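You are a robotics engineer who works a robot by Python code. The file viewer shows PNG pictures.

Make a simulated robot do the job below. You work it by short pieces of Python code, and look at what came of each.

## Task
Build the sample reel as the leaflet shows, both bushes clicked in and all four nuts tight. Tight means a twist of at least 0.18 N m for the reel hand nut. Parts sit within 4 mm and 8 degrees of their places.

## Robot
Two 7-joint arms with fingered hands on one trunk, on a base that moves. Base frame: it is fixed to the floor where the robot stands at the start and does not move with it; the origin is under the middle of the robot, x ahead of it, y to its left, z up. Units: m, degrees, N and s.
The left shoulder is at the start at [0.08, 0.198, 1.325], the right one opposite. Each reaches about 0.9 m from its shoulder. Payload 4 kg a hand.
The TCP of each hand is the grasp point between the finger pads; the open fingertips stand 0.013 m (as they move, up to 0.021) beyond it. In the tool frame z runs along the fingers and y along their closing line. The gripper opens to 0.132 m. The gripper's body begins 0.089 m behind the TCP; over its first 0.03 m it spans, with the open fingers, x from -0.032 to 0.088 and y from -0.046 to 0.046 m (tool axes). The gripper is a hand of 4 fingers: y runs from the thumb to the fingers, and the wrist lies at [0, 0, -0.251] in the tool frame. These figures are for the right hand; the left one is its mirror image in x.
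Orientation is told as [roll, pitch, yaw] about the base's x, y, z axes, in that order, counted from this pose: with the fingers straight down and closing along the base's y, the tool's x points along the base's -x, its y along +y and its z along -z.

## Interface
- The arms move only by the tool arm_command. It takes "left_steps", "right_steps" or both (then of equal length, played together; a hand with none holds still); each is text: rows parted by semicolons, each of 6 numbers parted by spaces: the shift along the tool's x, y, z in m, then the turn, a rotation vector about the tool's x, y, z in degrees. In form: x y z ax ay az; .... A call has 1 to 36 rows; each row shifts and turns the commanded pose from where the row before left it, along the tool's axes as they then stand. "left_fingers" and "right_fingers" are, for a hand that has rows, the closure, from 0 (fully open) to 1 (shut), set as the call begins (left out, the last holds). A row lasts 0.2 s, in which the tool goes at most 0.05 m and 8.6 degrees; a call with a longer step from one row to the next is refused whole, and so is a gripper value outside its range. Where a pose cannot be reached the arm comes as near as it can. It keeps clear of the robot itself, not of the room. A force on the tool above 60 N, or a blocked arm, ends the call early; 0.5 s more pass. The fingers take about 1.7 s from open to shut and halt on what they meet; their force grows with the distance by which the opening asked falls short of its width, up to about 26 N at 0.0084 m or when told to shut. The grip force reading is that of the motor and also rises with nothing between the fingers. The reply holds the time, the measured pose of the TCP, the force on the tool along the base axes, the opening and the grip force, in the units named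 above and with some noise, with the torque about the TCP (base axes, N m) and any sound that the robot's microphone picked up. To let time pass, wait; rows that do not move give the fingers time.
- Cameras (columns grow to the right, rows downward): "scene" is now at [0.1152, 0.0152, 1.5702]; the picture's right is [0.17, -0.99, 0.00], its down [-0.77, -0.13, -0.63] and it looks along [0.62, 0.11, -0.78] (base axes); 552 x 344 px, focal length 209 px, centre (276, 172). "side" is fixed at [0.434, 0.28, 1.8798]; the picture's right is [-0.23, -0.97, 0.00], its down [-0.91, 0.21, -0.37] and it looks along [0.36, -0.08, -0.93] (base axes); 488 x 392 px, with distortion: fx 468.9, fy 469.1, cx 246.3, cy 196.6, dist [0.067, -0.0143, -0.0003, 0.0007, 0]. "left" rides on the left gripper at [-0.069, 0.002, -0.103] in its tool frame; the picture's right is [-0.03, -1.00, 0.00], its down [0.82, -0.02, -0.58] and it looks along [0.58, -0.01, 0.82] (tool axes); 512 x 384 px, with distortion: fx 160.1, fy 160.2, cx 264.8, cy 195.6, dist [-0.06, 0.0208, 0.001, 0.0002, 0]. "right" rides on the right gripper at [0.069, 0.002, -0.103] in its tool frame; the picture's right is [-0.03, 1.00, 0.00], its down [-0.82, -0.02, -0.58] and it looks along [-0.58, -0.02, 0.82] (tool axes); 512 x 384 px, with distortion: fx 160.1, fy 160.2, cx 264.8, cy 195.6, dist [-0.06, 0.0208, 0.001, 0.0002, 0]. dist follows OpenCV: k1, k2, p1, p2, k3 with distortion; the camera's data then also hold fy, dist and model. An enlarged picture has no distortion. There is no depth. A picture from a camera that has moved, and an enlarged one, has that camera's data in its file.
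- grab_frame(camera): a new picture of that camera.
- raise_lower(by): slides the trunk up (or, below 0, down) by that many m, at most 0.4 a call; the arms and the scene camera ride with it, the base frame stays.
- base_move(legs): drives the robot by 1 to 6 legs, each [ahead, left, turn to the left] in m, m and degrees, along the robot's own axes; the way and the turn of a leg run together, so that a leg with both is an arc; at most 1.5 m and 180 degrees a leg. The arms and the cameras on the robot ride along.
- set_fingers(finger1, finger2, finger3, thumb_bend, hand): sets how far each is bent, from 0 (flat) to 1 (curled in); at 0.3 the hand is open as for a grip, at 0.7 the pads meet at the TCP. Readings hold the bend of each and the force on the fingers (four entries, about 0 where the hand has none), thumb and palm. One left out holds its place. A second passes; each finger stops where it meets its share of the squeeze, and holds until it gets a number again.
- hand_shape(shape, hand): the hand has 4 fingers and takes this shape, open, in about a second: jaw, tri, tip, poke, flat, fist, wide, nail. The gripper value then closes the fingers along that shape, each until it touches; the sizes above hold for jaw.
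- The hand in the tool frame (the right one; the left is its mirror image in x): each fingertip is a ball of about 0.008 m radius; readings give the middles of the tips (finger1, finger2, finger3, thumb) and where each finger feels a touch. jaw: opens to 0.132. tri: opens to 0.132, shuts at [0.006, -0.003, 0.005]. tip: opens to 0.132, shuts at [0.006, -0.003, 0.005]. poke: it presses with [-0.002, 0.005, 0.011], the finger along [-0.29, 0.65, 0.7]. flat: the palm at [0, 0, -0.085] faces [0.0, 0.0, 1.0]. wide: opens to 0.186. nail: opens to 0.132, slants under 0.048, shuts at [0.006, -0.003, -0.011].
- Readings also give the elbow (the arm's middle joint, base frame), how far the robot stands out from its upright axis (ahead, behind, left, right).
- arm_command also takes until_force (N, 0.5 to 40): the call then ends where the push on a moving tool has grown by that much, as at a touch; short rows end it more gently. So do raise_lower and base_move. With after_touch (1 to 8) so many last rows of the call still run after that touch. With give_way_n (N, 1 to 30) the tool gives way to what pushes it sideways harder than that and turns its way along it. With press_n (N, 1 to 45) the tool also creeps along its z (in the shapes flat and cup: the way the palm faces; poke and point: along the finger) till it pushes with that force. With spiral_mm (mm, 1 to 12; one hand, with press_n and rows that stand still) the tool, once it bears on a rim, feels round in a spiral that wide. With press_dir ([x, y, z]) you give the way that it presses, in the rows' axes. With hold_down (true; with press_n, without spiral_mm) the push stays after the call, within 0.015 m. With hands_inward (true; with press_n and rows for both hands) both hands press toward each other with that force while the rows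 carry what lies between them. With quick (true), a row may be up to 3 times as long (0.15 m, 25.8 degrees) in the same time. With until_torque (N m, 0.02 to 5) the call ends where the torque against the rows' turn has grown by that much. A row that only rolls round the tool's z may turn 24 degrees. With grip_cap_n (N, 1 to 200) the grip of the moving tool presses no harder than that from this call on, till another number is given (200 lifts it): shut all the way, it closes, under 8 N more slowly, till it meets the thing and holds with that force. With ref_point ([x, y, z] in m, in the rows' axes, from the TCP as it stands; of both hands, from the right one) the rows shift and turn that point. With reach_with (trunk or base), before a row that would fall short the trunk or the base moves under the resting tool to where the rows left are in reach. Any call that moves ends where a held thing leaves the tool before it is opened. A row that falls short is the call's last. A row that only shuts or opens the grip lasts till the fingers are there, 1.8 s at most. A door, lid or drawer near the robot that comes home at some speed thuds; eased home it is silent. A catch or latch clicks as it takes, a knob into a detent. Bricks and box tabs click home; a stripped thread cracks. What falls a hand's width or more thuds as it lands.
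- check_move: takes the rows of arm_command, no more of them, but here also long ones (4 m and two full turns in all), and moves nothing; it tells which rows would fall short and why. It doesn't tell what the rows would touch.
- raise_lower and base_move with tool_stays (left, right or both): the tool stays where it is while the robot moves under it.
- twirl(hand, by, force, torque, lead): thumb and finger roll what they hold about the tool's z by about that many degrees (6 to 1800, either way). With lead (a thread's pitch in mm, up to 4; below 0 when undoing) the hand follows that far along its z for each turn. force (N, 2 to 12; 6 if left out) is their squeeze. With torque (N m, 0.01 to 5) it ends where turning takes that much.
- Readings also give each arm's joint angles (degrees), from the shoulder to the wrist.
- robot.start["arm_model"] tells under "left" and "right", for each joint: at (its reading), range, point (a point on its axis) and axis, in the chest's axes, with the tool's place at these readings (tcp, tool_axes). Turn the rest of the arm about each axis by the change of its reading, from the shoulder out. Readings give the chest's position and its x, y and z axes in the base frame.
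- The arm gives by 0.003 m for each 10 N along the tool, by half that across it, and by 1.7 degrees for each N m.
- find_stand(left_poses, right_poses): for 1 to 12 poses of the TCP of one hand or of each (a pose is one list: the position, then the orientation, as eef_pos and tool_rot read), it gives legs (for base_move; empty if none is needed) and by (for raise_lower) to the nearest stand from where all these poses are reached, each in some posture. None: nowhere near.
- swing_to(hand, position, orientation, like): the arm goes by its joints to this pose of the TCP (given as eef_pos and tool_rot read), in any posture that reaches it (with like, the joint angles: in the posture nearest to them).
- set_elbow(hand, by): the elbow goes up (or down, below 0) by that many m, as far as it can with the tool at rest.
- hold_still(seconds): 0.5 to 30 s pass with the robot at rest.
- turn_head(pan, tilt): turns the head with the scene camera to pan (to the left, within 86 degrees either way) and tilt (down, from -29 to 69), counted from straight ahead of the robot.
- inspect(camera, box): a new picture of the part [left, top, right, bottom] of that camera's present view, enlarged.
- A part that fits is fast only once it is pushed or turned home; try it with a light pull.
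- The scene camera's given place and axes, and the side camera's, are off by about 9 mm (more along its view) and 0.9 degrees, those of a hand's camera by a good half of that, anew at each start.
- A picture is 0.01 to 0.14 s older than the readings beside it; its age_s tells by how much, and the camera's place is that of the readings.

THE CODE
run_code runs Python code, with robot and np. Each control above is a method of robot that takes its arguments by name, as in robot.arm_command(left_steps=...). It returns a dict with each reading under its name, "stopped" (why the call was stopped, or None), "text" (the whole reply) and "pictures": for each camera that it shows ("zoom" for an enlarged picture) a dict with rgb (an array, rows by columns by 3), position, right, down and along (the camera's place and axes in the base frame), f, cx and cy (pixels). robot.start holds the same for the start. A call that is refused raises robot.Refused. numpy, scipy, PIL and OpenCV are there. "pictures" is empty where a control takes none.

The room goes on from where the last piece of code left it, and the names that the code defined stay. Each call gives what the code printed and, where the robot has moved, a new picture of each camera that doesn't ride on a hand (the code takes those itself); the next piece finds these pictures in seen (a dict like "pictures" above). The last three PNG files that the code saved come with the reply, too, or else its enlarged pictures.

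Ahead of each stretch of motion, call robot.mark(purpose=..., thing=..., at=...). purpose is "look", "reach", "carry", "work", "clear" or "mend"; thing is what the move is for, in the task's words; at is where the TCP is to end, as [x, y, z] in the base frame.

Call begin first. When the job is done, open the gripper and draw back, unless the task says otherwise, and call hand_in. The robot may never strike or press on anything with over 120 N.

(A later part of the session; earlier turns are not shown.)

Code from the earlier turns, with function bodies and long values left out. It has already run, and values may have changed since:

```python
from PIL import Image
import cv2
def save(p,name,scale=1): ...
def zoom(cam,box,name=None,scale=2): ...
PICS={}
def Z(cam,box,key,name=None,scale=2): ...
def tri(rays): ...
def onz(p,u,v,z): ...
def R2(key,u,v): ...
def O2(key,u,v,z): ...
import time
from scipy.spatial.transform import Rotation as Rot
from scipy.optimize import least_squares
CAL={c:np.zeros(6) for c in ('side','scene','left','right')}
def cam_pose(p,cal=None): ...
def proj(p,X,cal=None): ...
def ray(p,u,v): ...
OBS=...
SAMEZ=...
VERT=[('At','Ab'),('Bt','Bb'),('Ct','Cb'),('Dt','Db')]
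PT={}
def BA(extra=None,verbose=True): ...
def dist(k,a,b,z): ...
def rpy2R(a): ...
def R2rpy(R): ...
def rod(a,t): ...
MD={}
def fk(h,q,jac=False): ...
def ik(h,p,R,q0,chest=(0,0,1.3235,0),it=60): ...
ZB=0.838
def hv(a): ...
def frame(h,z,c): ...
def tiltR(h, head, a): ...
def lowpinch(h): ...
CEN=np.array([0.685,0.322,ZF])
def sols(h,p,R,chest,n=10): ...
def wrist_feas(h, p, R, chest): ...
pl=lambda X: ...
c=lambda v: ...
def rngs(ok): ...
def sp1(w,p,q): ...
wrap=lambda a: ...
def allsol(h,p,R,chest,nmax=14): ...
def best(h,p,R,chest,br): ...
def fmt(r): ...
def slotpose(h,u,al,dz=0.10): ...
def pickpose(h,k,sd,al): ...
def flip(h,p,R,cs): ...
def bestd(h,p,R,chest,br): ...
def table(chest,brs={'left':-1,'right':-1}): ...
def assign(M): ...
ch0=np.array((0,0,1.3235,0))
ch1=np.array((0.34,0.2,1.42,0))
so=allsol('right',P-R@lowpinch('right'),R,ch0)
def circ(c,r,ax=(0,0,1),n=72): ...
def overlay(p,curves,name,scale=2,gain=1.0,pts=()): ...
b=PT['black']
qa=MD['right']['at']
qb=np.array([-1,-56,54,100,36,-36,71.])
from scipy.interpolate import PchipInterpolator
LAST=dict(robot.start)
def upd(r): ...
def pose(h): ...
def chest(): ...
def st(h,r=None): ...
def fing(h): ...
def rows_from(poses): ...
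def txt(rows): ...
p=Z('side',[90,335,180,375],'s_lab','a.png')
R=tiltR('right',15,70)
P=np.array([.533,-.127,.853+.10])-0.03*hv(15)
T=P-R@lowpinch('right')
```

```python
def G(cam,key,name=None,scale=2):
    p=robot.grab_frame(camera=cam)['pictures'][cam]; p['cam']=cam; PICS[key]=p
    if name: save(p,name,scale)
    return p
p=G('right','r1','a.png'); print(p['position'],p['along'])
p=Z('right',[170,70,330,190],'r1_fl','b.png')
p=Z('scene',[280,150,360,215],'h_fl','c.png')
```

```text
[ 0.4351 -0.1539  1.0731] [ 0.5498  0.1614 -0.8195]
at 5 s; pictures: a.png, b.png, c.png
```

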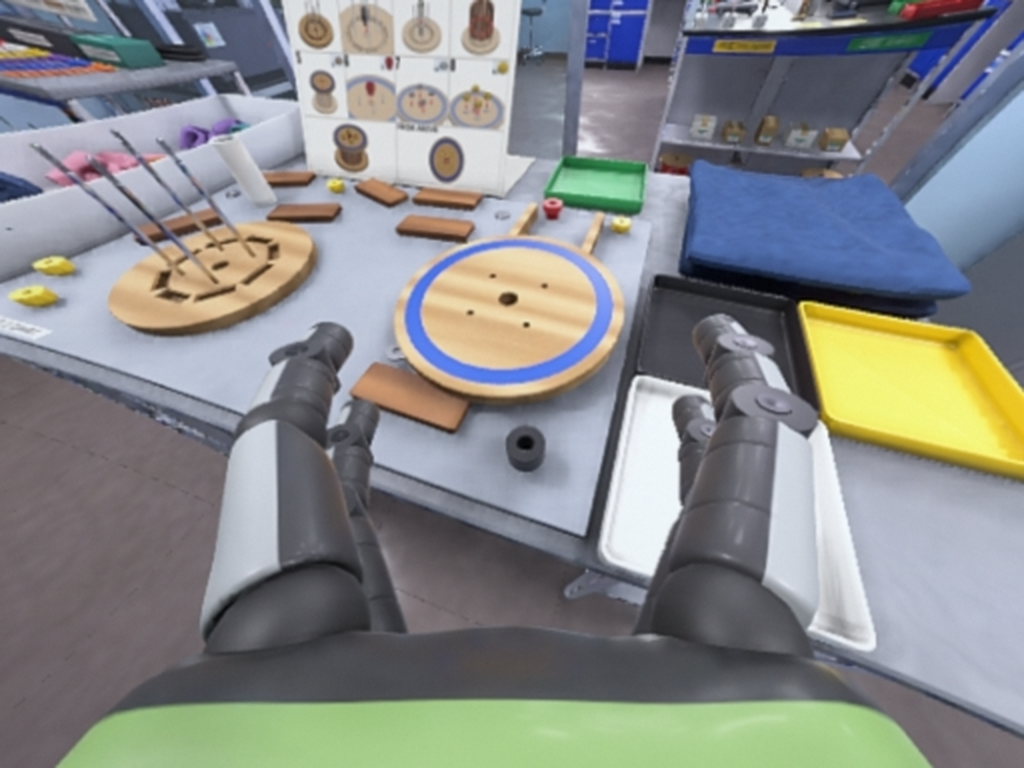

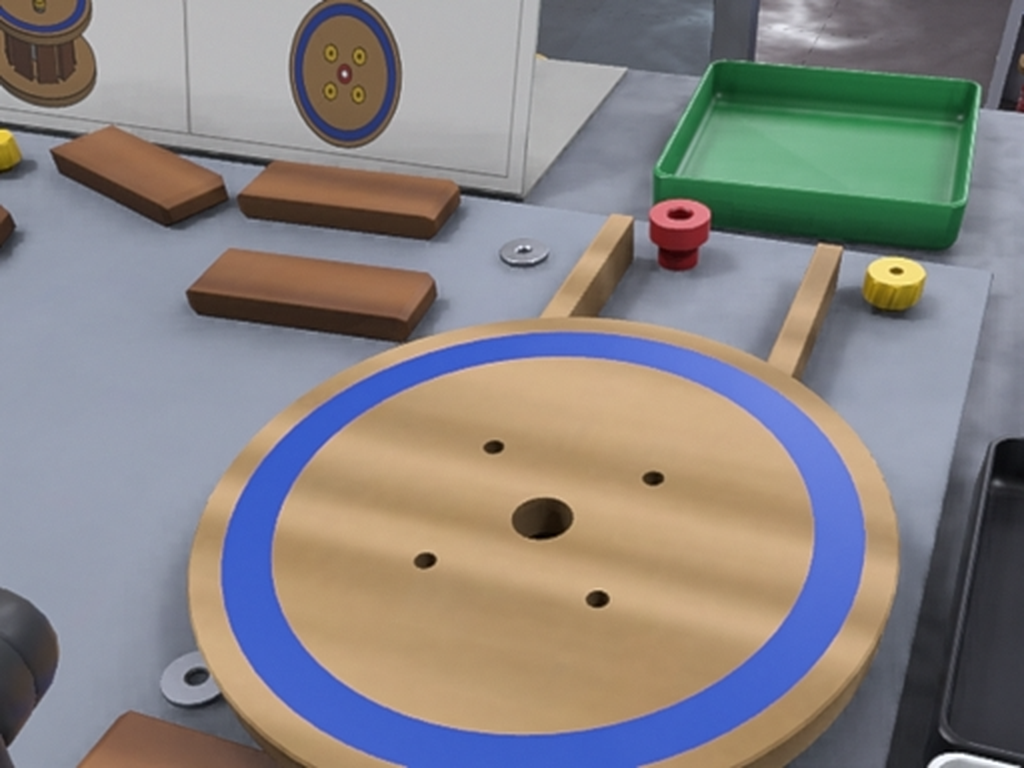

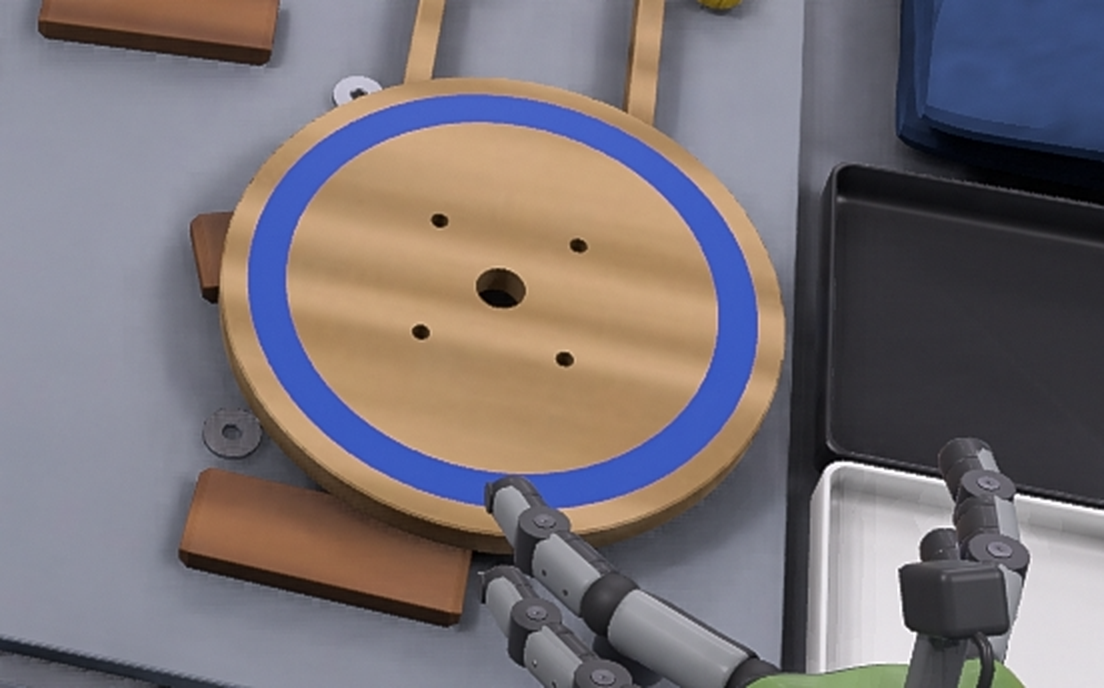

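```python
p=Z('right',[225,190,305,250],'r1_bk','a.png')
p=Z('right',[8,55,178,175],'r1_base','b.png')
p=Z('side',[405,262,488,352],'s1_rh','c.png')
```

```text
at 5 s; pictures: a.png, b.png, c.png
```

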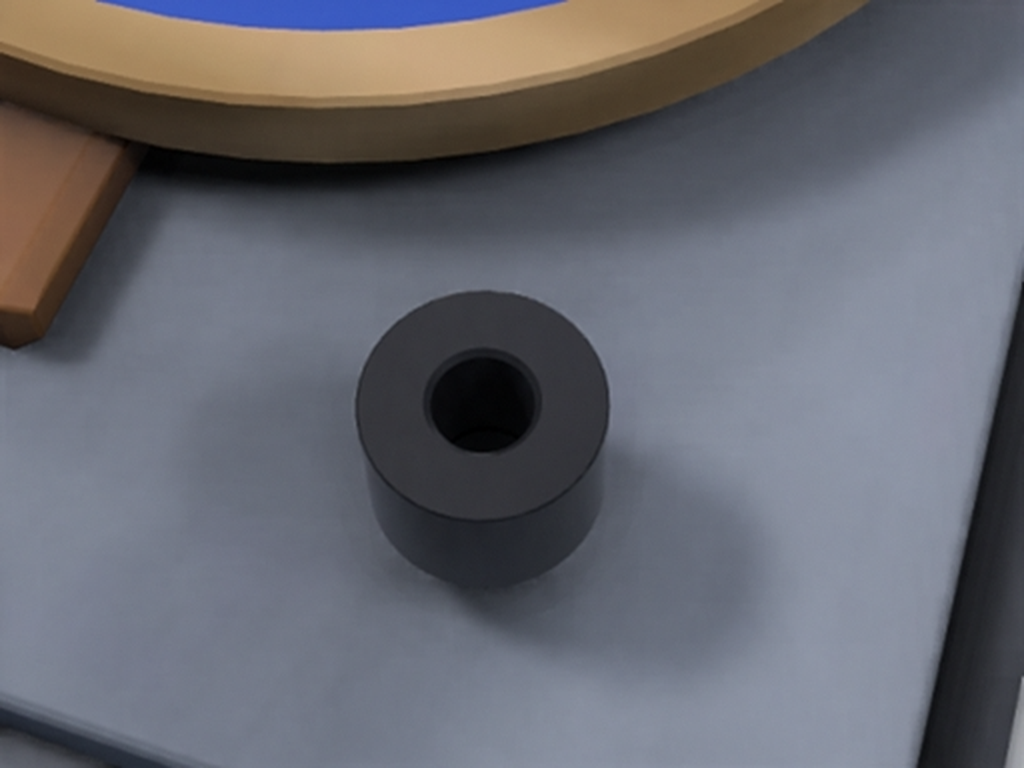

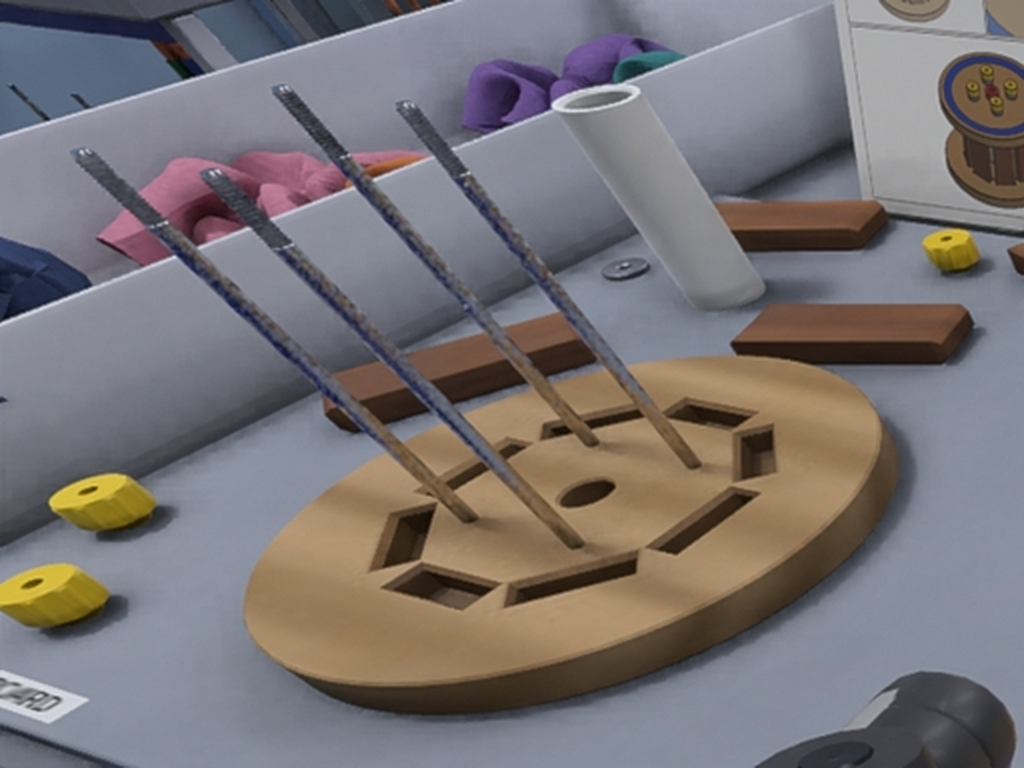

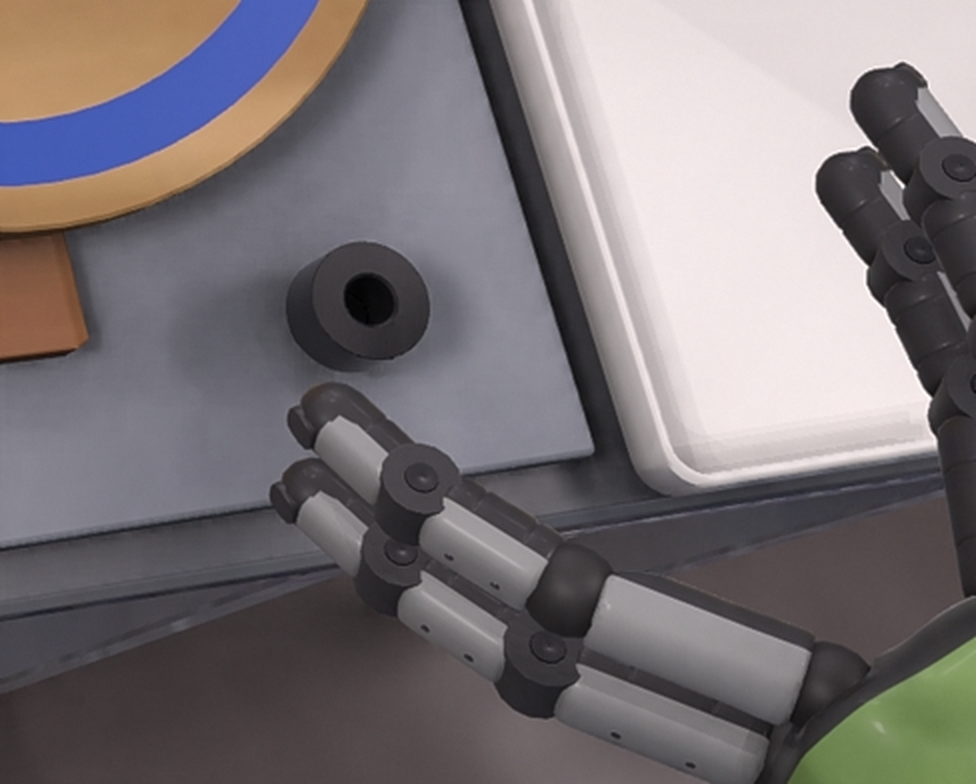

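```python
from scipy.sparse import lil_matrix
def shot(p): return (p['cam'],)+tuple(np.round(p['position'],4))+tuple(np.round(p['along'],4))
SH={}
def cam_pose(p,cal=None,sh=None):
    c=(cal or CAL)[p['cam']]+(SH if sh is None else sh).get(shot(p),0)
    if '_R0' not in p:
        R0_=np.array([p['right'],p['down'],p['along']],float).T
        U,_,Vt=np.linalg.svd(R0_); p['_R0']=U@Vt
    R0_=p['_R0']; a=np.linalg.norm(c[:3])
    return np.array(p['position'],float)+R0_@c[3:], R0_@(rod(c[:3]/a,a) if a>1e-12 else np.eye(3))
def projo(p,o,R,X):
    d=(np.array(X,float)-o)@R
    x=d[...,0]/d[...,2]; y=d[...,1]/d[...,2]
    if 'dist' in p:
        k1,k2,p1,p2,k3=p['dist']; r2=x*x+y*y; g=1+k1*r2+k2*r2*r2
        x,y=x*g+2*p1*x*y+p2*(r2+2*x*x), y*g+p1*(r2+2*y*y)+2*p2*x*y
    return np.stack([p['cx']+p['f']*x,p['cy']+p.get('fy',p['f'])*y],-1)
def proj(p,X,cal=None): return projo(p,*cam_pose(p,cal),X)
def add(key,**kw):
    for n,uv in kw.items(): OBS.setdefault(n,[]).append((key,*uv))
EXTRA=[]
def BA(verbose=1,show=()):
    names=[n for n in OBS if len(OBS[n])>=2 or any(n in g for g in SAMEZ)]; cams=list(CAL)
    keys=sorted({o[0] for n in names for o in OBS[n]})
    shots=sorted({shot(PICS[k]) for k in keys if PICS[k]['cam']!='side'})
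    init=lambda n: PT[n] if n in PT else (tri([R2(*o) for o in OBS[n]])[0] if len(OBS[n])>1 else O2(*OBS[n][0],.84))
    x0=np.concatenate([CAL[c] for c in cams]+[SH.get(s,np.zeros(6)) for s in shots]+[init(n) for n in names])
    n0=24+6*len(shots); ni={n:i for i,n in enumerate(names)}
    byk={k:([ni[n] for n in names for o in OBS[n] if o[0]==k],np.array([o[1:3] for n in names for o in OBS[n] if o[0]==k],float)) for k in keys}
    def unp(x): return {c:x[6*i:6*i+6] for i,c in enumerate(cams)},{s:x[24+6*i:30+6*i] for i,s in enumerate(shots)},x[n0:].reshape(-1,3)
    def res(x):
        cal,sh,X=unp(x); r=[]; P=dict(zip(names,X))
        for k in keys:
            o,R=cam_pose(PICS[k],cal,sh); r.append(((projo(PICS[k],o,R,X[byk[k][0]])*2-byk[k][1])/1.5).ravel())
        for c in cams:
            s=1 if c in('side','scene') else .55
            r+=[cal[c][:3]/(np.radians(.55)*s),cal[c][3:]/(np.array([.005,.005,.008])*s)]
        for s in shots: r+=[sh[s][:3]/np.radians(.08),sh[s][3:]/.0004]
        for g_ in SAMEZ:
            z=np.array([P[n][2] for n in g_ if n in P]); r.append((z-z.mean())/.0003)
        for a,b in VERT: r.append((P[a][:2]-P[b][:2])/.0005)
        for f in EXTRA: r.append(np.atleast_1d(f(cal,P)))
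        return np.concatenate(r)
    s=least_squares(res,x0,loss='soft_l1',x_scale=1e-3,max_nfev=40); cal,sh,X=unp(s.x)
    CAL.update(cal); PT.update(dict(zip(names,X))); SH.update(sh)
    if verbose:
        for c in cams: print(c,np.degrees(cal[c][:3]),cal[c][3:]*1e3)
        print('shots',[(s[0],np.round(np.degrees(v[:3]),2).tolist(),np.round(v[3:]*1e3,1).tolist()) for s,v in sh.items()])
        for n in names:
            e=[(k,np.round(proj(PICS[k],PT[n])*2-(u,v),1).tolist()) for k,u,v in OBS[n]]
            bad=[a for a in e if np.abs(a[1]).max()>4]
            if verbose>1 or bad or n in show: print(n,PT[n],bad)
add('r1_fl',fc=(543,518),FL=(493,446),FR=(653,478),NL=(425,560),NR=(597,598),w2=(524,249),red=(680,212),n2=(896,270),w4=(196,676),bL1=(612,214),bL2=(633,217),bR1=(819,244),bR2=(842,246))
add('h_fl',fc=(500,287),FL=(439,220),FR=(578,245),NL=(421,331),NR=(564,358),w4=(232,432),w3=(358,94))
add('s_far',w3=(290,601)); add('r1_bk',black=(483,400))
add('r1_base',hole=(587,493),At=(281,89),Bt=(404,104),Ct=(209,173),Dt=(81,153),Ab=(591,443),Bb=(693,465),Cb=(576,545),Db=(468,518),tube=(596,97),w1=(626,266),n1=(947,238),n3=(89,490),n4=(33,583),lab2=(89,700),lab3=(49,724))
add('s_4',n3=(342,587)); add('s_lab',n4=(478,205),lab1=(97,441),lab2=(818,329),lab3=(823,398),lab4=(100,512))
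add('l_tab',n4=(242,22),lab1=(83,174),lab2=(538,236),lab3=(548,290),lab4=(110,233))
SAMEZ[0].append('w3'); SAMEZ[1]+=['n3','n4']; SAMEZ.append(['lab1','lab2','lab3','lab4'])
t0=time.time();BA(2);print(time.time()-t0)
```

```text
side [ 0.7056 -0.4447 -0.3361] [3.7318 2.5127 8.1138]
scene [0.2468 0.878  0.1864] [-5.0448 -0.6333 -5.9435]
left [ 0.0183 -0.0427 -0.1842] [-2.1242  0.4232  1.096 ]
right [ 0.0893  0.2086 -0.3172] [ 1.3697 -0.2921  0.83  ]
shots [('left', [0.0, -0.0, -0.01], [-0.0, 0.0, 0.0]), ('right', [0.02, -0.01, 0.0], [-0.0, 0.0, 0.1]), ('right', [-0.01, 0.03, -0.02], [0.0, -0.0, -0.1]), ('scene', [-0.0, -0.0, 0.02], [-0.0, 0.0, -0.0]), ('scene', [0.01, 0.01, -0.02], [-0.0, -0.0, -0.0])]
hole [0.6809 0.3226 0.851 ] []
At [0.7114 0.3489 0.9731] []
Bt [0.7074 0.292  0.9731] []
Ct [0.6505 0.2961 0.9732] []
Dt [0.6545 0.353  0.973 ] []
Ab [0.7112 0.349  0.8513] []
Bb [0.7075 0.2922 0.8513] []
Cb [0.6504 0.2962 0.8512] []
Db [0.6543 0.3531 0.8513] []
tube [0.8718 0.4323 0.9229] []
w1 [0.8845 0.5128 0.8374] []
n1 [0.9311 0.3253 0.8496] []
w2 [0.9021 0.0123 0.8375] []
w4 [0.6109 0.0328 0.8374] []
red [ 0.9138 -0.0618  0.8562] []
n2 [ 0.8969 -0.164   0.8495] []
bL1 [ 0.9107 -0.0298  0.8544] []
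bL2 [ 0.9098 -0.0405  0.8545] []
bR1 [ 0.9038 -0.1278  0.8543] []
bR2 [ 0.9029 -0.1386  0.8545] []
fc [ 0.6778 -0.067   0.8672] []
FL [ 0.7079 -0.0403  0.8688] []
FR [ 0.7042 -0.0974  0.8686] []
NL [ 0.6512 -0.0366  0.8662] []
NR [ 0.6472 -0.0933  0.8662] []
black [ 0.5316 -0.1236  0.8655] []
s4a [0.9473 0.1625 0.8453] [('h_2', [5.1, 0.2])]
s4b [0.9458 0.0628 0.8454] []
s4c [0.9061 0.0634 0.8452] []
s4d [0.9081 0.1646 0.8452] []
s5a [0.856  0.143  0.8453] []
s5b [0.8552 0.0419 0.8453] []
s5c [0.8163 0.0428 0.8452] []
s5d [0.8171 0.1442 0.8452] []
w3 [ 0.8026 -0.0027  0.8374] []
n3 [0.6343 0.5354 0.8496] []
n4 [0.5829 0.4871 0.8496] []
lab2 [0.5476 0.4293 0.8351] []
lab3 [0.5349 0.4303 0.835 ] []
lab1 [0.5575 0.5667 0.8349] []
lab4 [0.5446 0.5676 0.8351] []
8.02267050743103
at 5 s; pictures: none, as the robot has not moved
```

```python
ZB=0.835; ZF=0.851; CEN=np.r_[PT['hole'][:2],ZF]
CMD={'right':(T.copy(),R.copy()),'left':pose('left')}
def sync(h): CMD[h]=pose(h)
def slerp(Ra,Rb,t): return Ra@Rot.from_rotvec(t*Rot.from_matrix(Ra.T@Rb).as_rotvec()).as_matrix()
def dense(way,ref=np.zeros(3),n=400):
    # way: list of (p_tcp,R); smooth curve of the ref point through them
    P=np.array([p+R@ref for p,R in way]); Rs=[R for p,R in way]
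    dr=[Rot.from_matrix(a.T@b).as_rotvec() for a,b in zip(Rs[:-1],Rs[1:])]
    L=np.r_[0,np.cumsum([max(np.linalg.norm(P[i+1]-P[i])/.05,np.linalg.norm(dr[i])/.15,1e-3)**.7 for i in range(len(dr))])]
    s=np.linspace(0,L[-1],n); PP=PchipInterpolator(L,P)(s)
    ca=np.r_[0,np.cumsum([np.linalg.norm(d)+1e-9 for d in dr])]; aa=PchipInterpolator(L,ca)(s); out=[]
    for k in range(n):
        i=min(np.searchsorted(L,s[k],'right')-1,len(dr)-1); t=np.clip((aa[k]-ca[i])/(ca[i+1]-ca[i]),0,1)
        Rk=Rs[i]@Rot.from_rotvec(t*dr[i]).as_matrix(); out.append((PP[k]-Rk@ref,Rk))
    return out
def arclen(D,v,w):
    return np.r_[0,np.cumsum([max(np.linalg.norm(b[0]-a[0])/v,np.degrees(np.arccos(np.clip((np.trace(a[1].T@b[1])-1)/2,-1,1)))/w,1e-9) for a,b in zip(D[:-1],D[1:])])]
def sample(D,v=.036,w=7.5,n=None,ease=(3,4)):
    S=arclen(D,v,w)
    def prof(n):
        k=np.arange(n)+.5; return np.minimum(1,np.minimum(k/max(ease[0],.01),(n-k)/max(ease[1],.01)))
    if n is None:
        n=2
        while prof(n).sum()<S[-1]: n+=1
    c=np.r_[0,np.cumsum(prof(n))]; c*=S[-1]/c[-1]; out=[]
    for x in c:
        f=np.interp(x,S,np.arange(len(S))); i=min(int(f),len(D)-2); t=f-i
        out.append((D[i][0]*(1-t)+D[i+1][0]*t,slerp(D[i][1],D[i+1][1],t)))
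    return out
def plan(h,way,ref=np.zeros(3),**kw): return sample(dense([CMD[h]]+list(way),ref),**kw)
def run(paths,fingers={},tail=0,**kw):
    n=max(len(p) for p in paths.values())-1+tail; assert n<=36,n
    a={}
    for h,p in paths.items():
        rows=rows_from(p); rows+=[np.zeros(6)]*(n-len(rows)); a[h+'_steps']=txt(rows)
        if h in fingers: a[h+'_fingers']=float(fingers[h])
    r=upd(robot.arm_command(**a,**kw))
    for h,p in paths.items():
        if r['stopped'] or any(k in kw for k in('press_n','give_way_n')): sync(h)
        else: CMD[h]=p[-1]
        st(h); pm,Rm=pose(h); print('   err mm',(pm-p[-1][0])*1e3,'deg',np.degrees(Rot.from_matrix(Rm@p[-1][1].T).as_rotvec()),'rows',n)
    extra=[l for l in r['text'].split('\n') if not l.startswith(('left_','right_','clock','trunk travel','robot x','stands','chest','head pan'))]
    if extra: print('TEXT:',extra)
    return r
def chk(paths):
    n=max(len(p) for p in paths.values())-1; a={}
    for h,p in paths.items():
        rows=rows_from(p); rows+=[np.zeros(6)]*(n-len(rows)); a[h+'_steps']=txt(rows)
    print('check:',robot.check_move(**a)['text'])
def clo(w): return float(np.clip(1-w/0.132,0,1))
def at_pinch(h,P,R,ref=None): return (np.array(P,float)-R@(lowpinch(h) if ref is None else ref),R)
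R=tiltR('right',15,70); Pb=np.r_[PT['black'][:2],PT['black'][2]-.007]
pa=plan('right',[at_pinch('right',Pb+[0,0,.04]-.008*hv(15),R),at_pinch('right',Pb-.002*hv(15),R)],v=.016,ease=(3,4))
chk({'right':pa})
robot.mark(purpose='reach',thing='black bush',at=pa[-1][0].tolist())
r=run({'right':pa},{'right':clo(.052)}); fing('right')
G('right','r2','a.png'); Z('side',[385,262,467,332],'s2','b.png')
```

```text
check: every row is in reach
right fingertips at the last pose, as now bent (base frame): [[0.561, -0.192, 0.893], [0.549, -0.196, 0.859], [0.51, -0.053, 0.859], [0.522, -0.05, 0.893]]
right t 7.3 pos [0.5308, -0.1249, 0.877] rot [0.0, 70.2, -164.9] F [-0.3, 0.8, 0.0] M [0.0, 0.01, 0.0] w 0.0518 gf 0.1 q [-3.2, -40.2, 37.5, 88.0, 41.6, -21.7, 56.9] stopped: None
   err mm [-0.2353 -1.1155 -0.1507] deg [ 0.0519 -0.1931  0.1   ] rows 10
TEXT: ["right joints allow a turn about the tool's z of: [200.0, -240.0]"]
right tips [[0.0181, 0.0331, 0.0053], [-0.0184, 0.0348, 0.0048], [-0.0188, -0.0348, 0.0052], [0.0177, -0.0345, 0.0054]] ff [0.1, 0.0, 0.1, 0.0, 0.0, 0.1] bend [0.54, 0.54, 0.54, 0.54] []
at 7 s; pictures: scene, side, a.png, b.png
```

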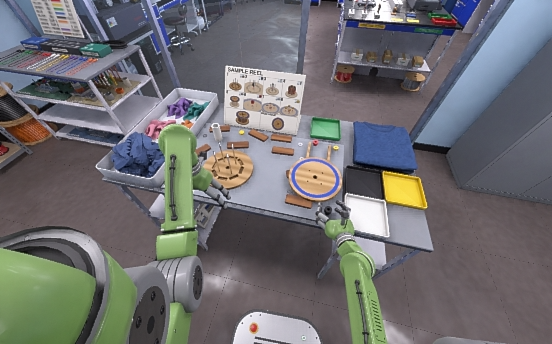

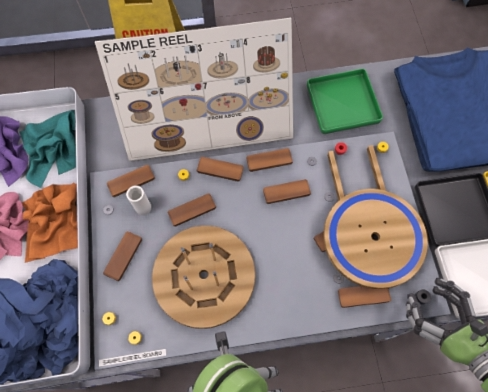

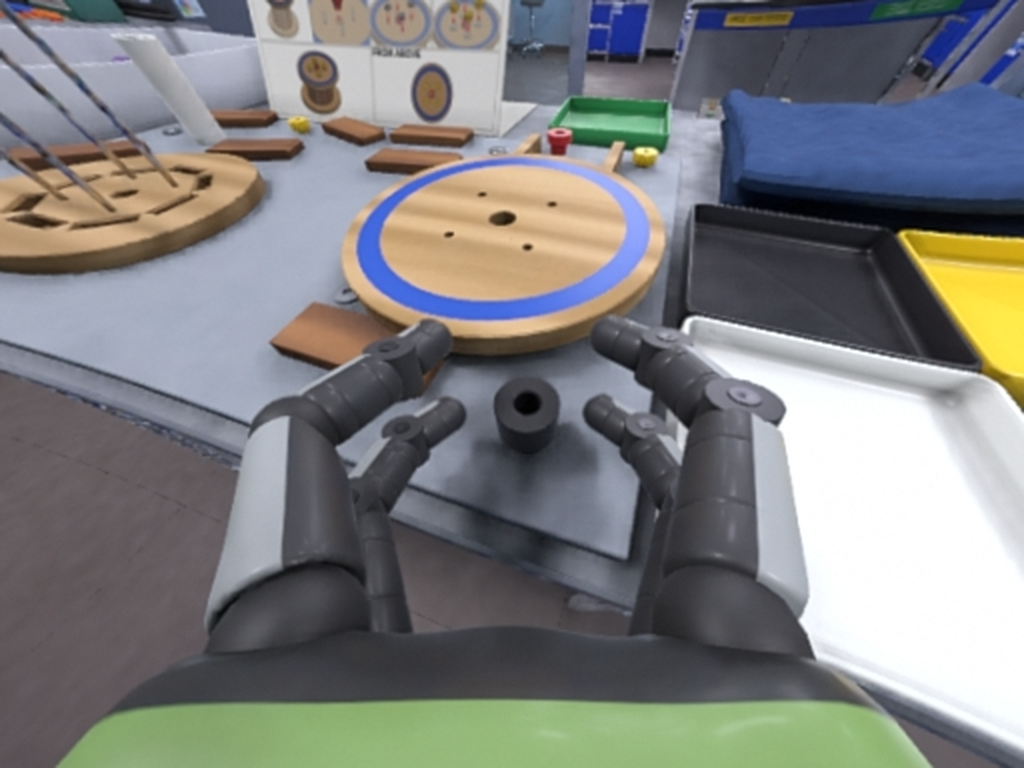

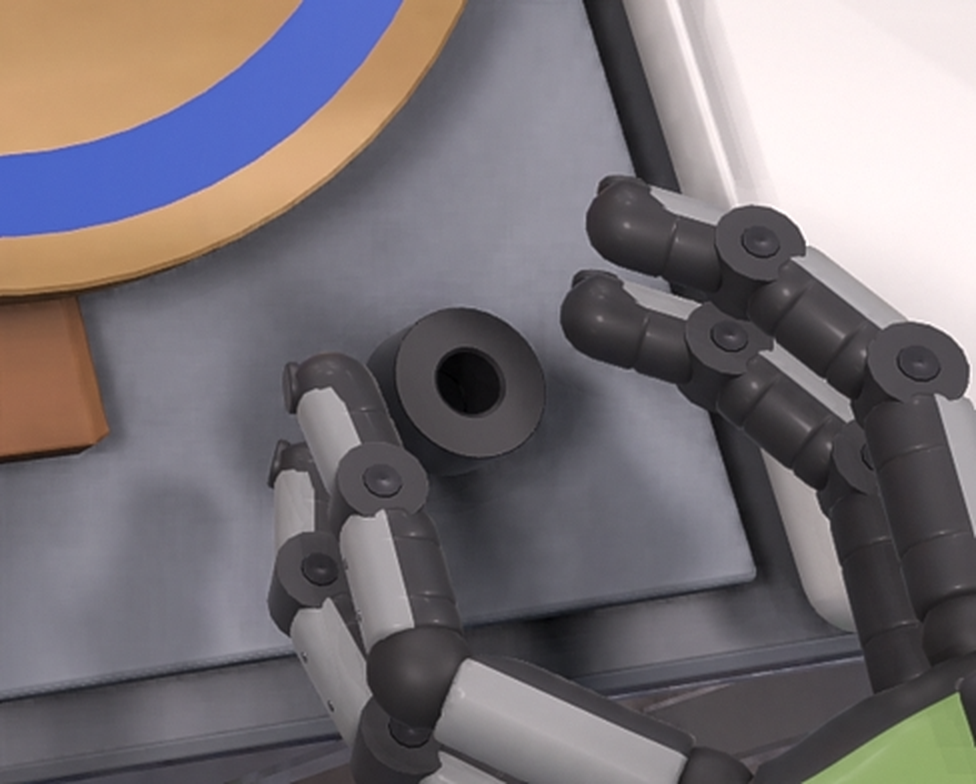

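```python
p=Z('right',[195,145,345,240],'r2_bk','a.png')
p=Z('right',[170,55,340,175],'r2_fl','b.png')
def tool_on(key,u,v,h,axis,val):
    o,d=R2(key,u,v); pm,Rm=pose(h); o=Rm.T@(o-pm); d=Rm.T@d; return o+d*(val-o[axis])/d[axis]
for n,q,x in [('f1 tip',(628,220),.018),('f1 dip',(760,240),.028),('f1 pip',(917,362),.029),('f2 tip',(600,314),-.018),('f2 dip',(728,336),-.008),('th tip',(330,392),.018),('th dip',(381,480),.028),('th pip',(418,677),.018),('f3 dip',(318,567),-.008),('nail f1',(615,178),.018),('nail th',(285,385),.018),('nail th2',(291,363),.018),('nail th3',(290,412),.018)]:
    print(n,tool_on('s2',*q,'right',0,x)*1e3)
```

```text
f1 tip [18.     31.9296  6.3929]
f1 dip [ 28.      43.9043 -12.3422]
f1 pip [ 29.      49.6606 -45.315 ]
f2 tip [-18.      31.7145   6.3713]
f2 dip [ -8.      43.5793 -12.5193]
th tip [ 18.     -35.6559   5.8897]
th dip [ 28.     -43.1605 -16.0267]
th pip [ 18.     -57.7476 -45.7947]
f3 dip [ -8.     -49.2166 -11.8645]
nail f1 [18.     35.7619 14.4545]
nail th [ 18.     -41.5628  11.1135]
nail th2 [ 18.     -37.8601  14.1239]
nail th3 [ 18.     -44.2155   6.3174]
at 7 s; pictures: a.png, b.png
```

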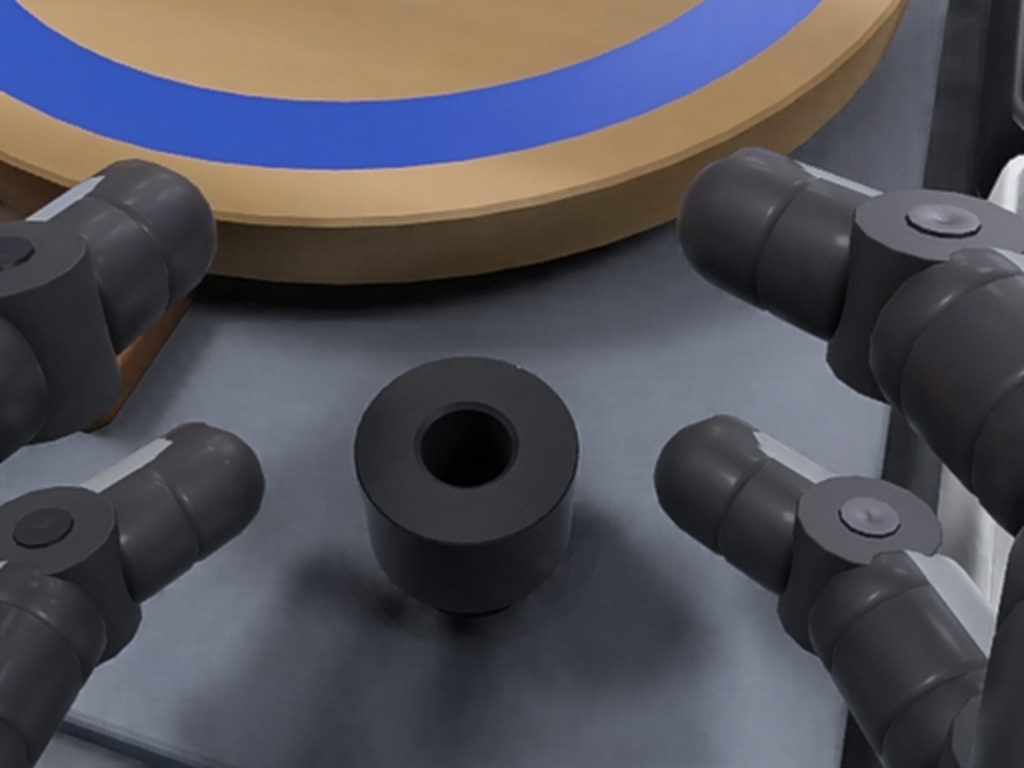

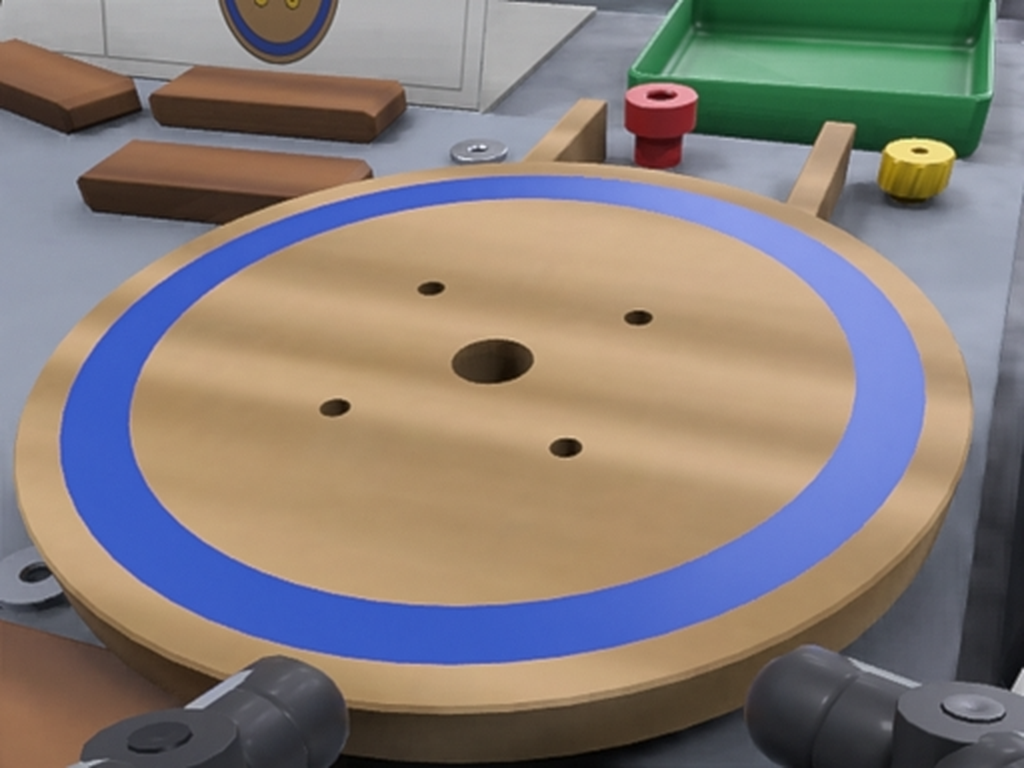

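```python
add('r2_fl',fc=(493,360),FL=(431,288),FR=(638,317),NL=(335,407),NR=(566,447),w2=(479,149),red=(661,94),n2=(919,150),w4=(36,572),bL1=(580,99),bL2=(607,101),bR1=(827,121),bR2=(856,124))
add('r2_bk',black=(466,444))
BA(1,show=('black','hole','lab1'))
def tipsW(h):
    pm,Rm=pose(h); return [pm+Rm@np.array(t) for t in LAST[h+'_fingertips']]
def ballc(p,c,r=.008):
    o,_=cam_pose(p); return circ(c,r,np.array(c)-o)
p=PICS['r2_bk']; b=PT['black']
overlay(p,[ballc(p,t) for t in tipsW('right')]+[circ(b,.0144)],'a.png',gain=1.5)
p=PICS['s2']; overlay(p,[ballc(p,t) for t in tipsW('right')]+[circ(b,.0144)],'b.png',gain=1.5)
pm,Rm=pose('right'); print('bush top in tool',Rm.T@(b-pm)*1e3, 'pinch-bush',(pm+Rm@lowpinch('right')-b)*1e3)
```

```text
side [ 0.7381 -0.4666 -0.3463] [1.4291 0.9844 1.9541]
scene [0.2653 0.8749 0.1788] [ -5.9306  -1.1569 -10.4081]
left [ 0.0416 -0.0502 -0.1983] [-4.8625 -0.2052  0.6332]
right [ 0.1139  0.1945 -0.3492] [ 1.8189 -0.6455  0.4226]
shots [('left', [0.0, -0.0, -0.01], [-0.1, -0.0, 0.0]), ('right', [0.01, -0.01, 0.02], [-0.0, -0.0, 0.1]), ('right', [-0.07, 0.07, 0.01], [0.4, 0.1, 0.2]), ('right', [0.06, -0.03, -0.05], [-0.3, -0.1, -0.3]), ('scene', [-0.0, -0.0, 0.02], [-0.0, 0.0, -0.0]), ('scene', [0.01, 0.01, -0.02], [-0.0, -0.0, -0.0])]
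hole [0.6833 0.3257 0.849 ] []
black [ 0.5327 -0.1242  0.8638] []
s4a [0.952  0.1643 0.8433] [('h_2', [5.1, 0.2])]
lab1 [0.5587 0.5717 0.8329] []
bush top in tool [-11.7778  -0.1626   6.3915] pinch-bush [-3.2566 -1.0471 -5.383 ]
at 7 s; pictures: a.png, b.png
```

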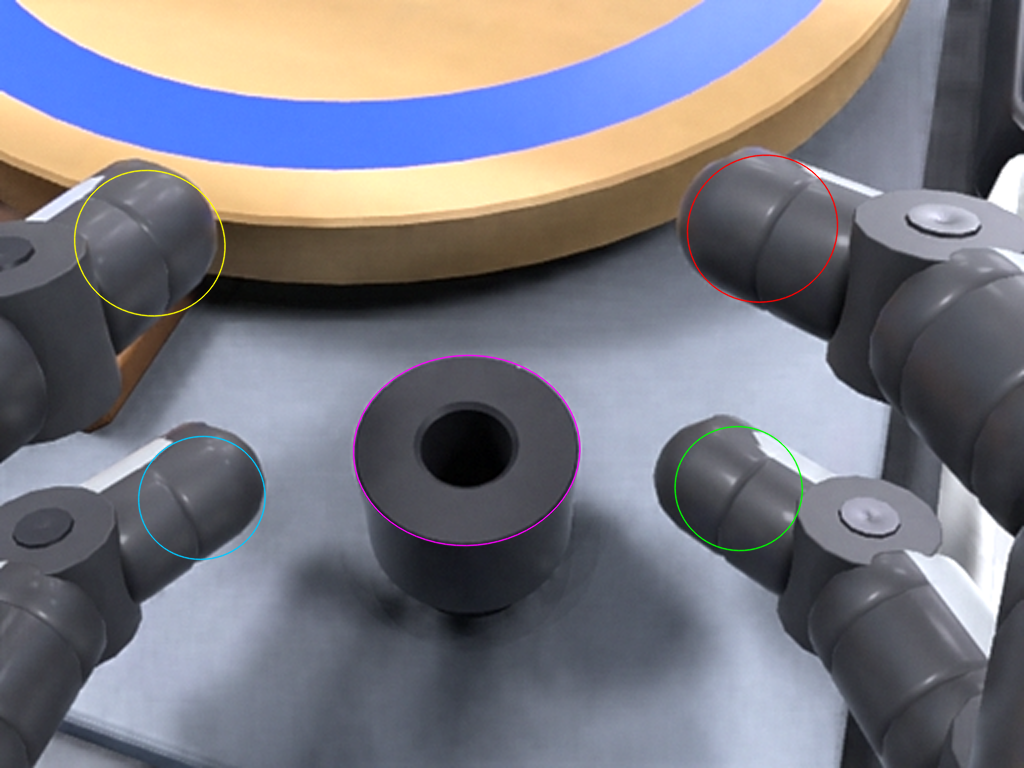

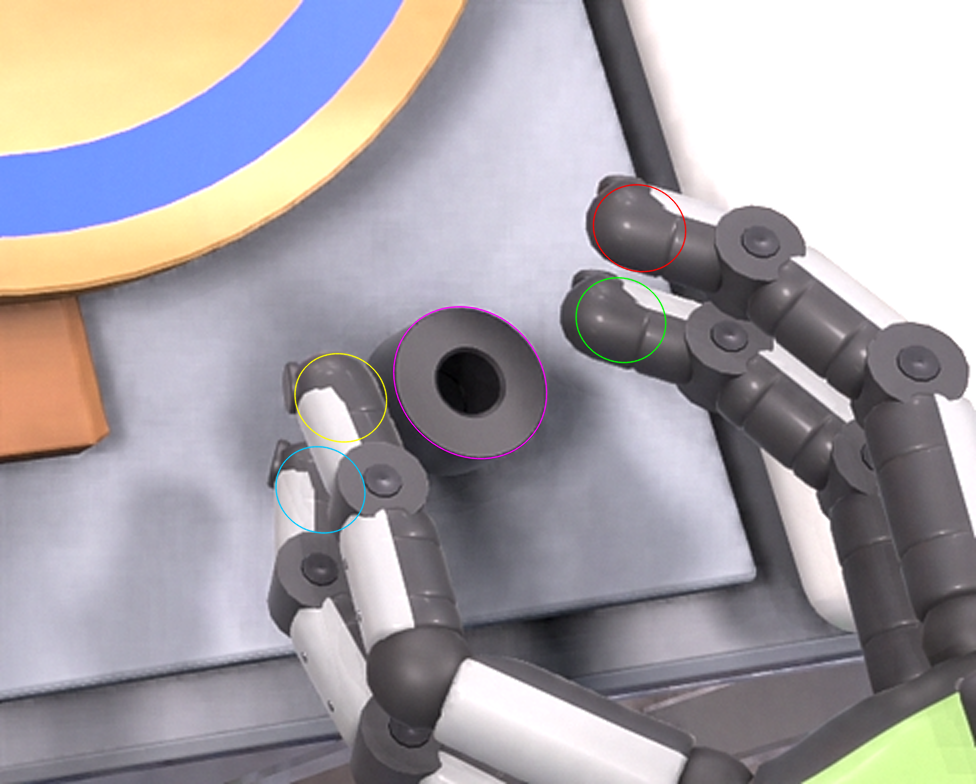

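```python
robot.mark(purpose='reach',thing='black bush',at=CMD['right'][0].tolist())
r=upd(robot.set_fingers(hand='right',finger1=0.38,finger2=0.75,finger3=0.75,thumb_bend=0.38))
st('right'); fing('right'); print([l for l in r['text'].split('\n') if l.startswith('right') or not l.startswith('left')])
p=Z('right',[195,145,345,240],'r3_bk','a.png')
```

```text
right t 8.2 pos [0.5307, -0.125, 0.8771] rot [-0.1, 70.2, -165.0] F [-0.1, 0.3, -0.2] M [-0.02, 0.0, -0.01] w 0.1064 gf 5.8 q [-3.2, -40.2, 37.5, 88.0, 41.5, -21.8, 57.0] stopped: None
right tips [[0.018, 0.0599, 0.0047], [-0.0179, 0.02, 0.0051], [-0.018, -0.0188, 0.0052], [0.0178, -0.0619, 0.0052]] ff [0.1, 6.0, 6.1, 0.0, 0.1, 0.0] bend [0.39, 0.63, 0.63, 0.41] [('right_touch', [None, [-0.018, 0.0131, 0.0049], [-0.018, -0.014, 0.005], None])]
['clock: 8.2', 'right_eef_pos: [0.5307, -0.125, 0.8771]', 'right_tool_rot: [-0.1, 70.2, -165.0]', 'right_contact_force: [-0.1, 0.3, -0.2]', 'right_mean force: [0.19, 0.01, 0.08]', 'right_moment: [-0.02, 0.0, -0.01]', 'right_grip_width: 0.1064', 'right_gripper_force: 5.8', 'right_shape: fingers', 'right_bend: [0.39, 0.63, 0.63, 0.41]', 'right_finger forces: [0.1, 6.0, 6.1, 0.0, 0.1, 0.0]', 'right_fingertips: [[0.018, 0.0599, 0.0047], [-0.0179, 0.02, 0.0051], [-0.018, -0.0188, 0.0052], [0.0178, -0.0619, 0.0052]]', 'right_touch: [-, [-0.018, 0.0131, 0.0049], [-0.018, -0.014, 0.005], -]', 'right_joint angles: [-3.2, -40.2, 37.5, 88.0, 41.5, -21.8, 57.0]', 'right_elbow: [0.0004, -0.2011, 1.0232]', 'trunk travel left (down, up): [-0.734, 0.106]', 'robot x, y, heading: [0.0019, -0.0023, -0.1]', 'stands out: [0.569, 0.275, 0.39, 0.275]', 'chest position: [0.0013, -0.0003, 1.3216]', 'chest axes: [[1.0, 0.0, -0.001], [0.0, 1.0, -0.0003], [0.001, 0.0002, 1.0]]', 'head pan, tilt: [9.8, 51.0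]']
at 8 s; pictures: scene, side, a.png
```

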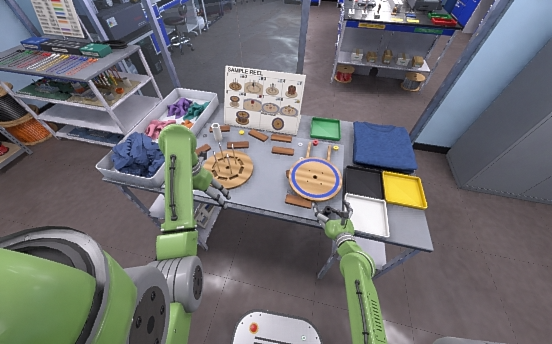

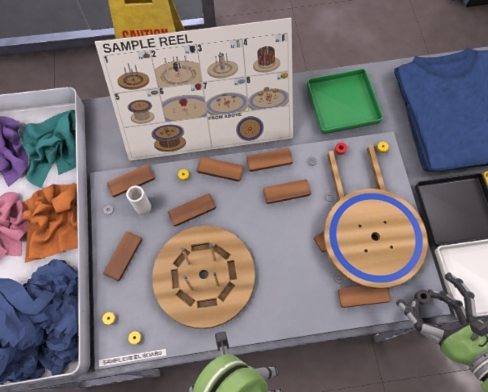

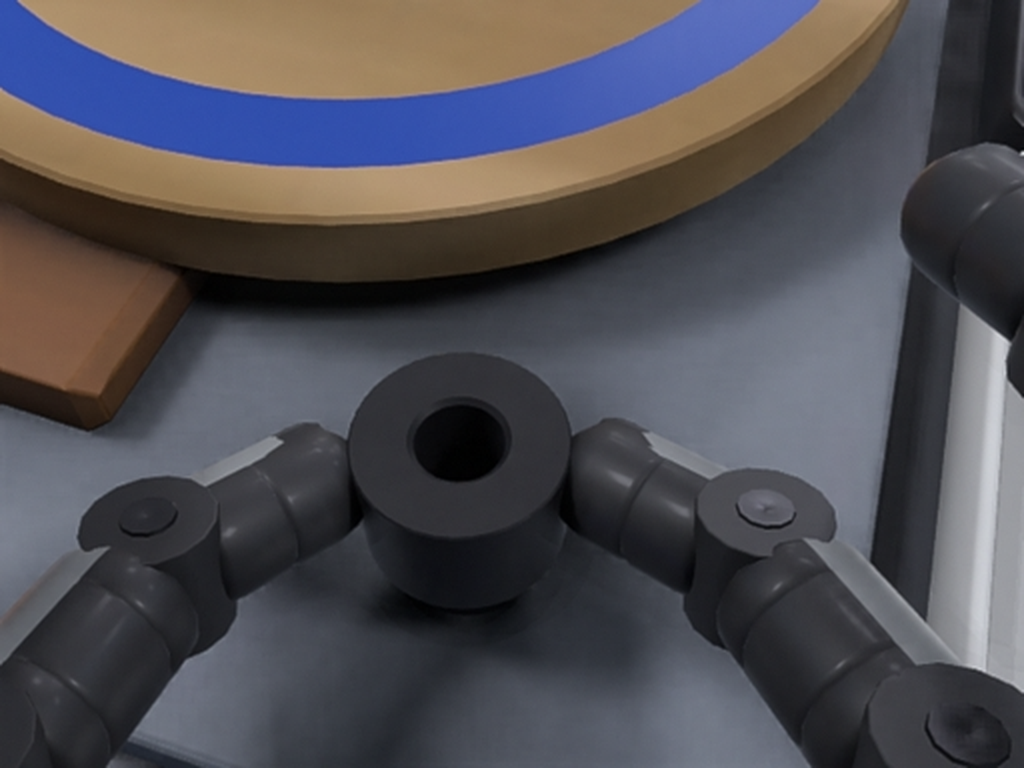

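```python
pm,Rm=pose('right')
# bush top in the tool frame (ray met with the known top height)
bt=O2('r3_bk',460,438,PT['black'][2]); BK=Rm.T@(bt-pm); print('bush top in tool',BK*1e3)
CEN=PT['hole'].copy(); ZF=CEN[2]; ZB=PT['lab1'][2]
BASE=np.array([0.34,0.20,0.09])
Rins=tiltR('right',41,70)
Ptop=np.r_[CEN[:2],1.025]-0.02*hv(41)
pa=plan('right',[(CMD['right'][0]+[0,0,.045],CMD['right'][1]),at_pinch('right',Ptop-BASE,Rins,BK)],BK)
pb=plan('left',[(np.r_[PT['tube'][:2],1.03]-BASE,tiltR('left',10,0))],n=len(pa)-1)
chk({'right':pa,'left':pb})
pa2=pa+sample(dense([pa[-1],at_pinch('right',np.r_[CEN[:2],ZF+.018]-BASE,Rins,BK)]))[1:]
chk({'right':pa2})
```

```text
bush top in tool [-11.6767  -0.6493   6.9687]
check: every row is in reach
left fingertips at the last pose, as now bent (base frame): [[0.54, 0.312, 0.935], [0.504, 0.305, 0.935], [0.53, 0.16, 0.935], [0.565, 0.166, 0.935]]
right fingertips at the last pose, as now bent (base frame): [[0.374, 0.072, 0.964], [0.339, 0.094, 0.93], [0.313, 0.124, 0.93], [0.295, 0.165, 0.964]]
check: right hand would fall short: row 21 (row 21: joint 7 at its end (1 is at the shoulder); short by 0.014 m and 0.0 degrees; another posture of the arm reaches the last pose; with reach_with the robot looks for a place from which the rows are in reach)
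right fingertips at the last pose, as now bent (base frame): [[0.389, 0.085, 0.806], [0.354, 0.108, 0.772], [0.328, 0.137, 0.772], [0.31, 0.178, 0.806]]
at 8 s; pictures: scene, side
```

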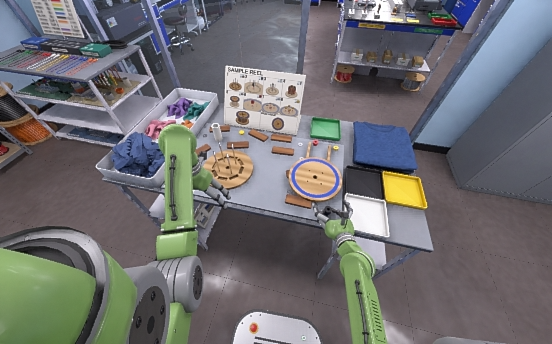

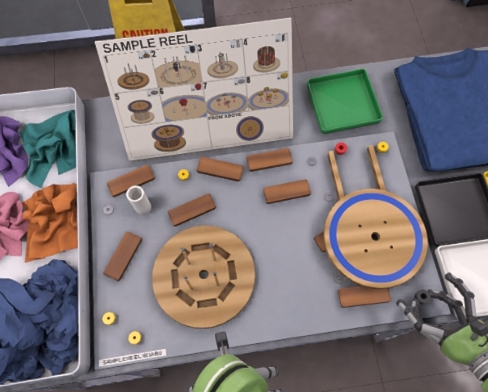

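```python
for BASE in (np.array([0.34,0.20,0.0]),np.array([0.34,0.20,0.03]),np.array([0.34,0.22,0.0])):
    pa=plan('right',[(CMD['right'][0]+[0,0,.045],CMD['right'][1]),at_pinch('right',Ptop-BASE,Rins,BK)],BK)
    pa2=pa+sample(dense([pa[-1],at_pinch('right',np.r_[CEN[:2],ZF+.018]-BASE,Rins,BK)]))[1:]
    print(BASE,len(pa)); chk({'right':pa2})
    for P in (pa[-1],pa2[-1]):
        so=[q for q in allsol('right',*P,np.array((0,0,1.3216,0))) if q[5]<0]
        print([np.round(q).astype(int).tolist() for q in so[::4]])
```

```text
[0.34 0.2  0.  ] 16
check: every row is in reach
right fingertips at the last pose, as now bent (base frame): [[0.39, 0.085, 0.896], [0.354, 0.107, 0.862], [0.328, 0.137, 0.862], [0.31, 0.178, 0.895]]
[[-65, -63, 55, 114, -21, -51, 138], [-65, -48, 35, 125, -16, -57, 136], [-65, -28, 4, 143, -12, -63, 134]]
[[-63, -62, 66, 71, -67, -25, 176], [-63, -52, 48, 86, -53, -28, 163], [-63, -39, 24, 102, -42, -32, 152]]
[0.34 0.2  0.03] 16
check: every row is in reach
right fingertips at the last pose, as now bent (base frame): [[0.389, 0.085, 0.866], [0.354, 0.108, 0.832], [0.328, 0.137, 0.832], [0.31, 0.178, 0.865]]
[[-65, -63, 55, 108, -26, -45, 142], [-65, -50, 34, 122, -21, -51, 138], [-65, -30, 4, 138, -16, -57, 136]]
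[[-63, -63, 76, 53, -91, -24, -159], [-63, -57, 61, 68, -75, -24, -176], [-63, -46, 42, 83, -60, -26, 169], [-63, -18, -16, 118, -47, -30, 157]]
[0.34 0.22 0.  ] 15
check: every row is in reach
right fingertips at the last pose, as now bent (base frame): [[0.389, 0.065, 0.896], [0.354, 0.088, 0.862], [0.328, 0.117, 0.862], [0.31, 0.158, 0.895]]
[[-62, -62, 48, 120, -18, -49, 134], [-62, -48, 28, 132, -13, -55, 132]]
[[-60, -63, 62, 76, -66, -22, 173], [-60, -54, 44, 90, -50, -25, 158], [-60, -38, 14, 110, -38, -29, 147]]
at 8 s; pictures: scene, side
```

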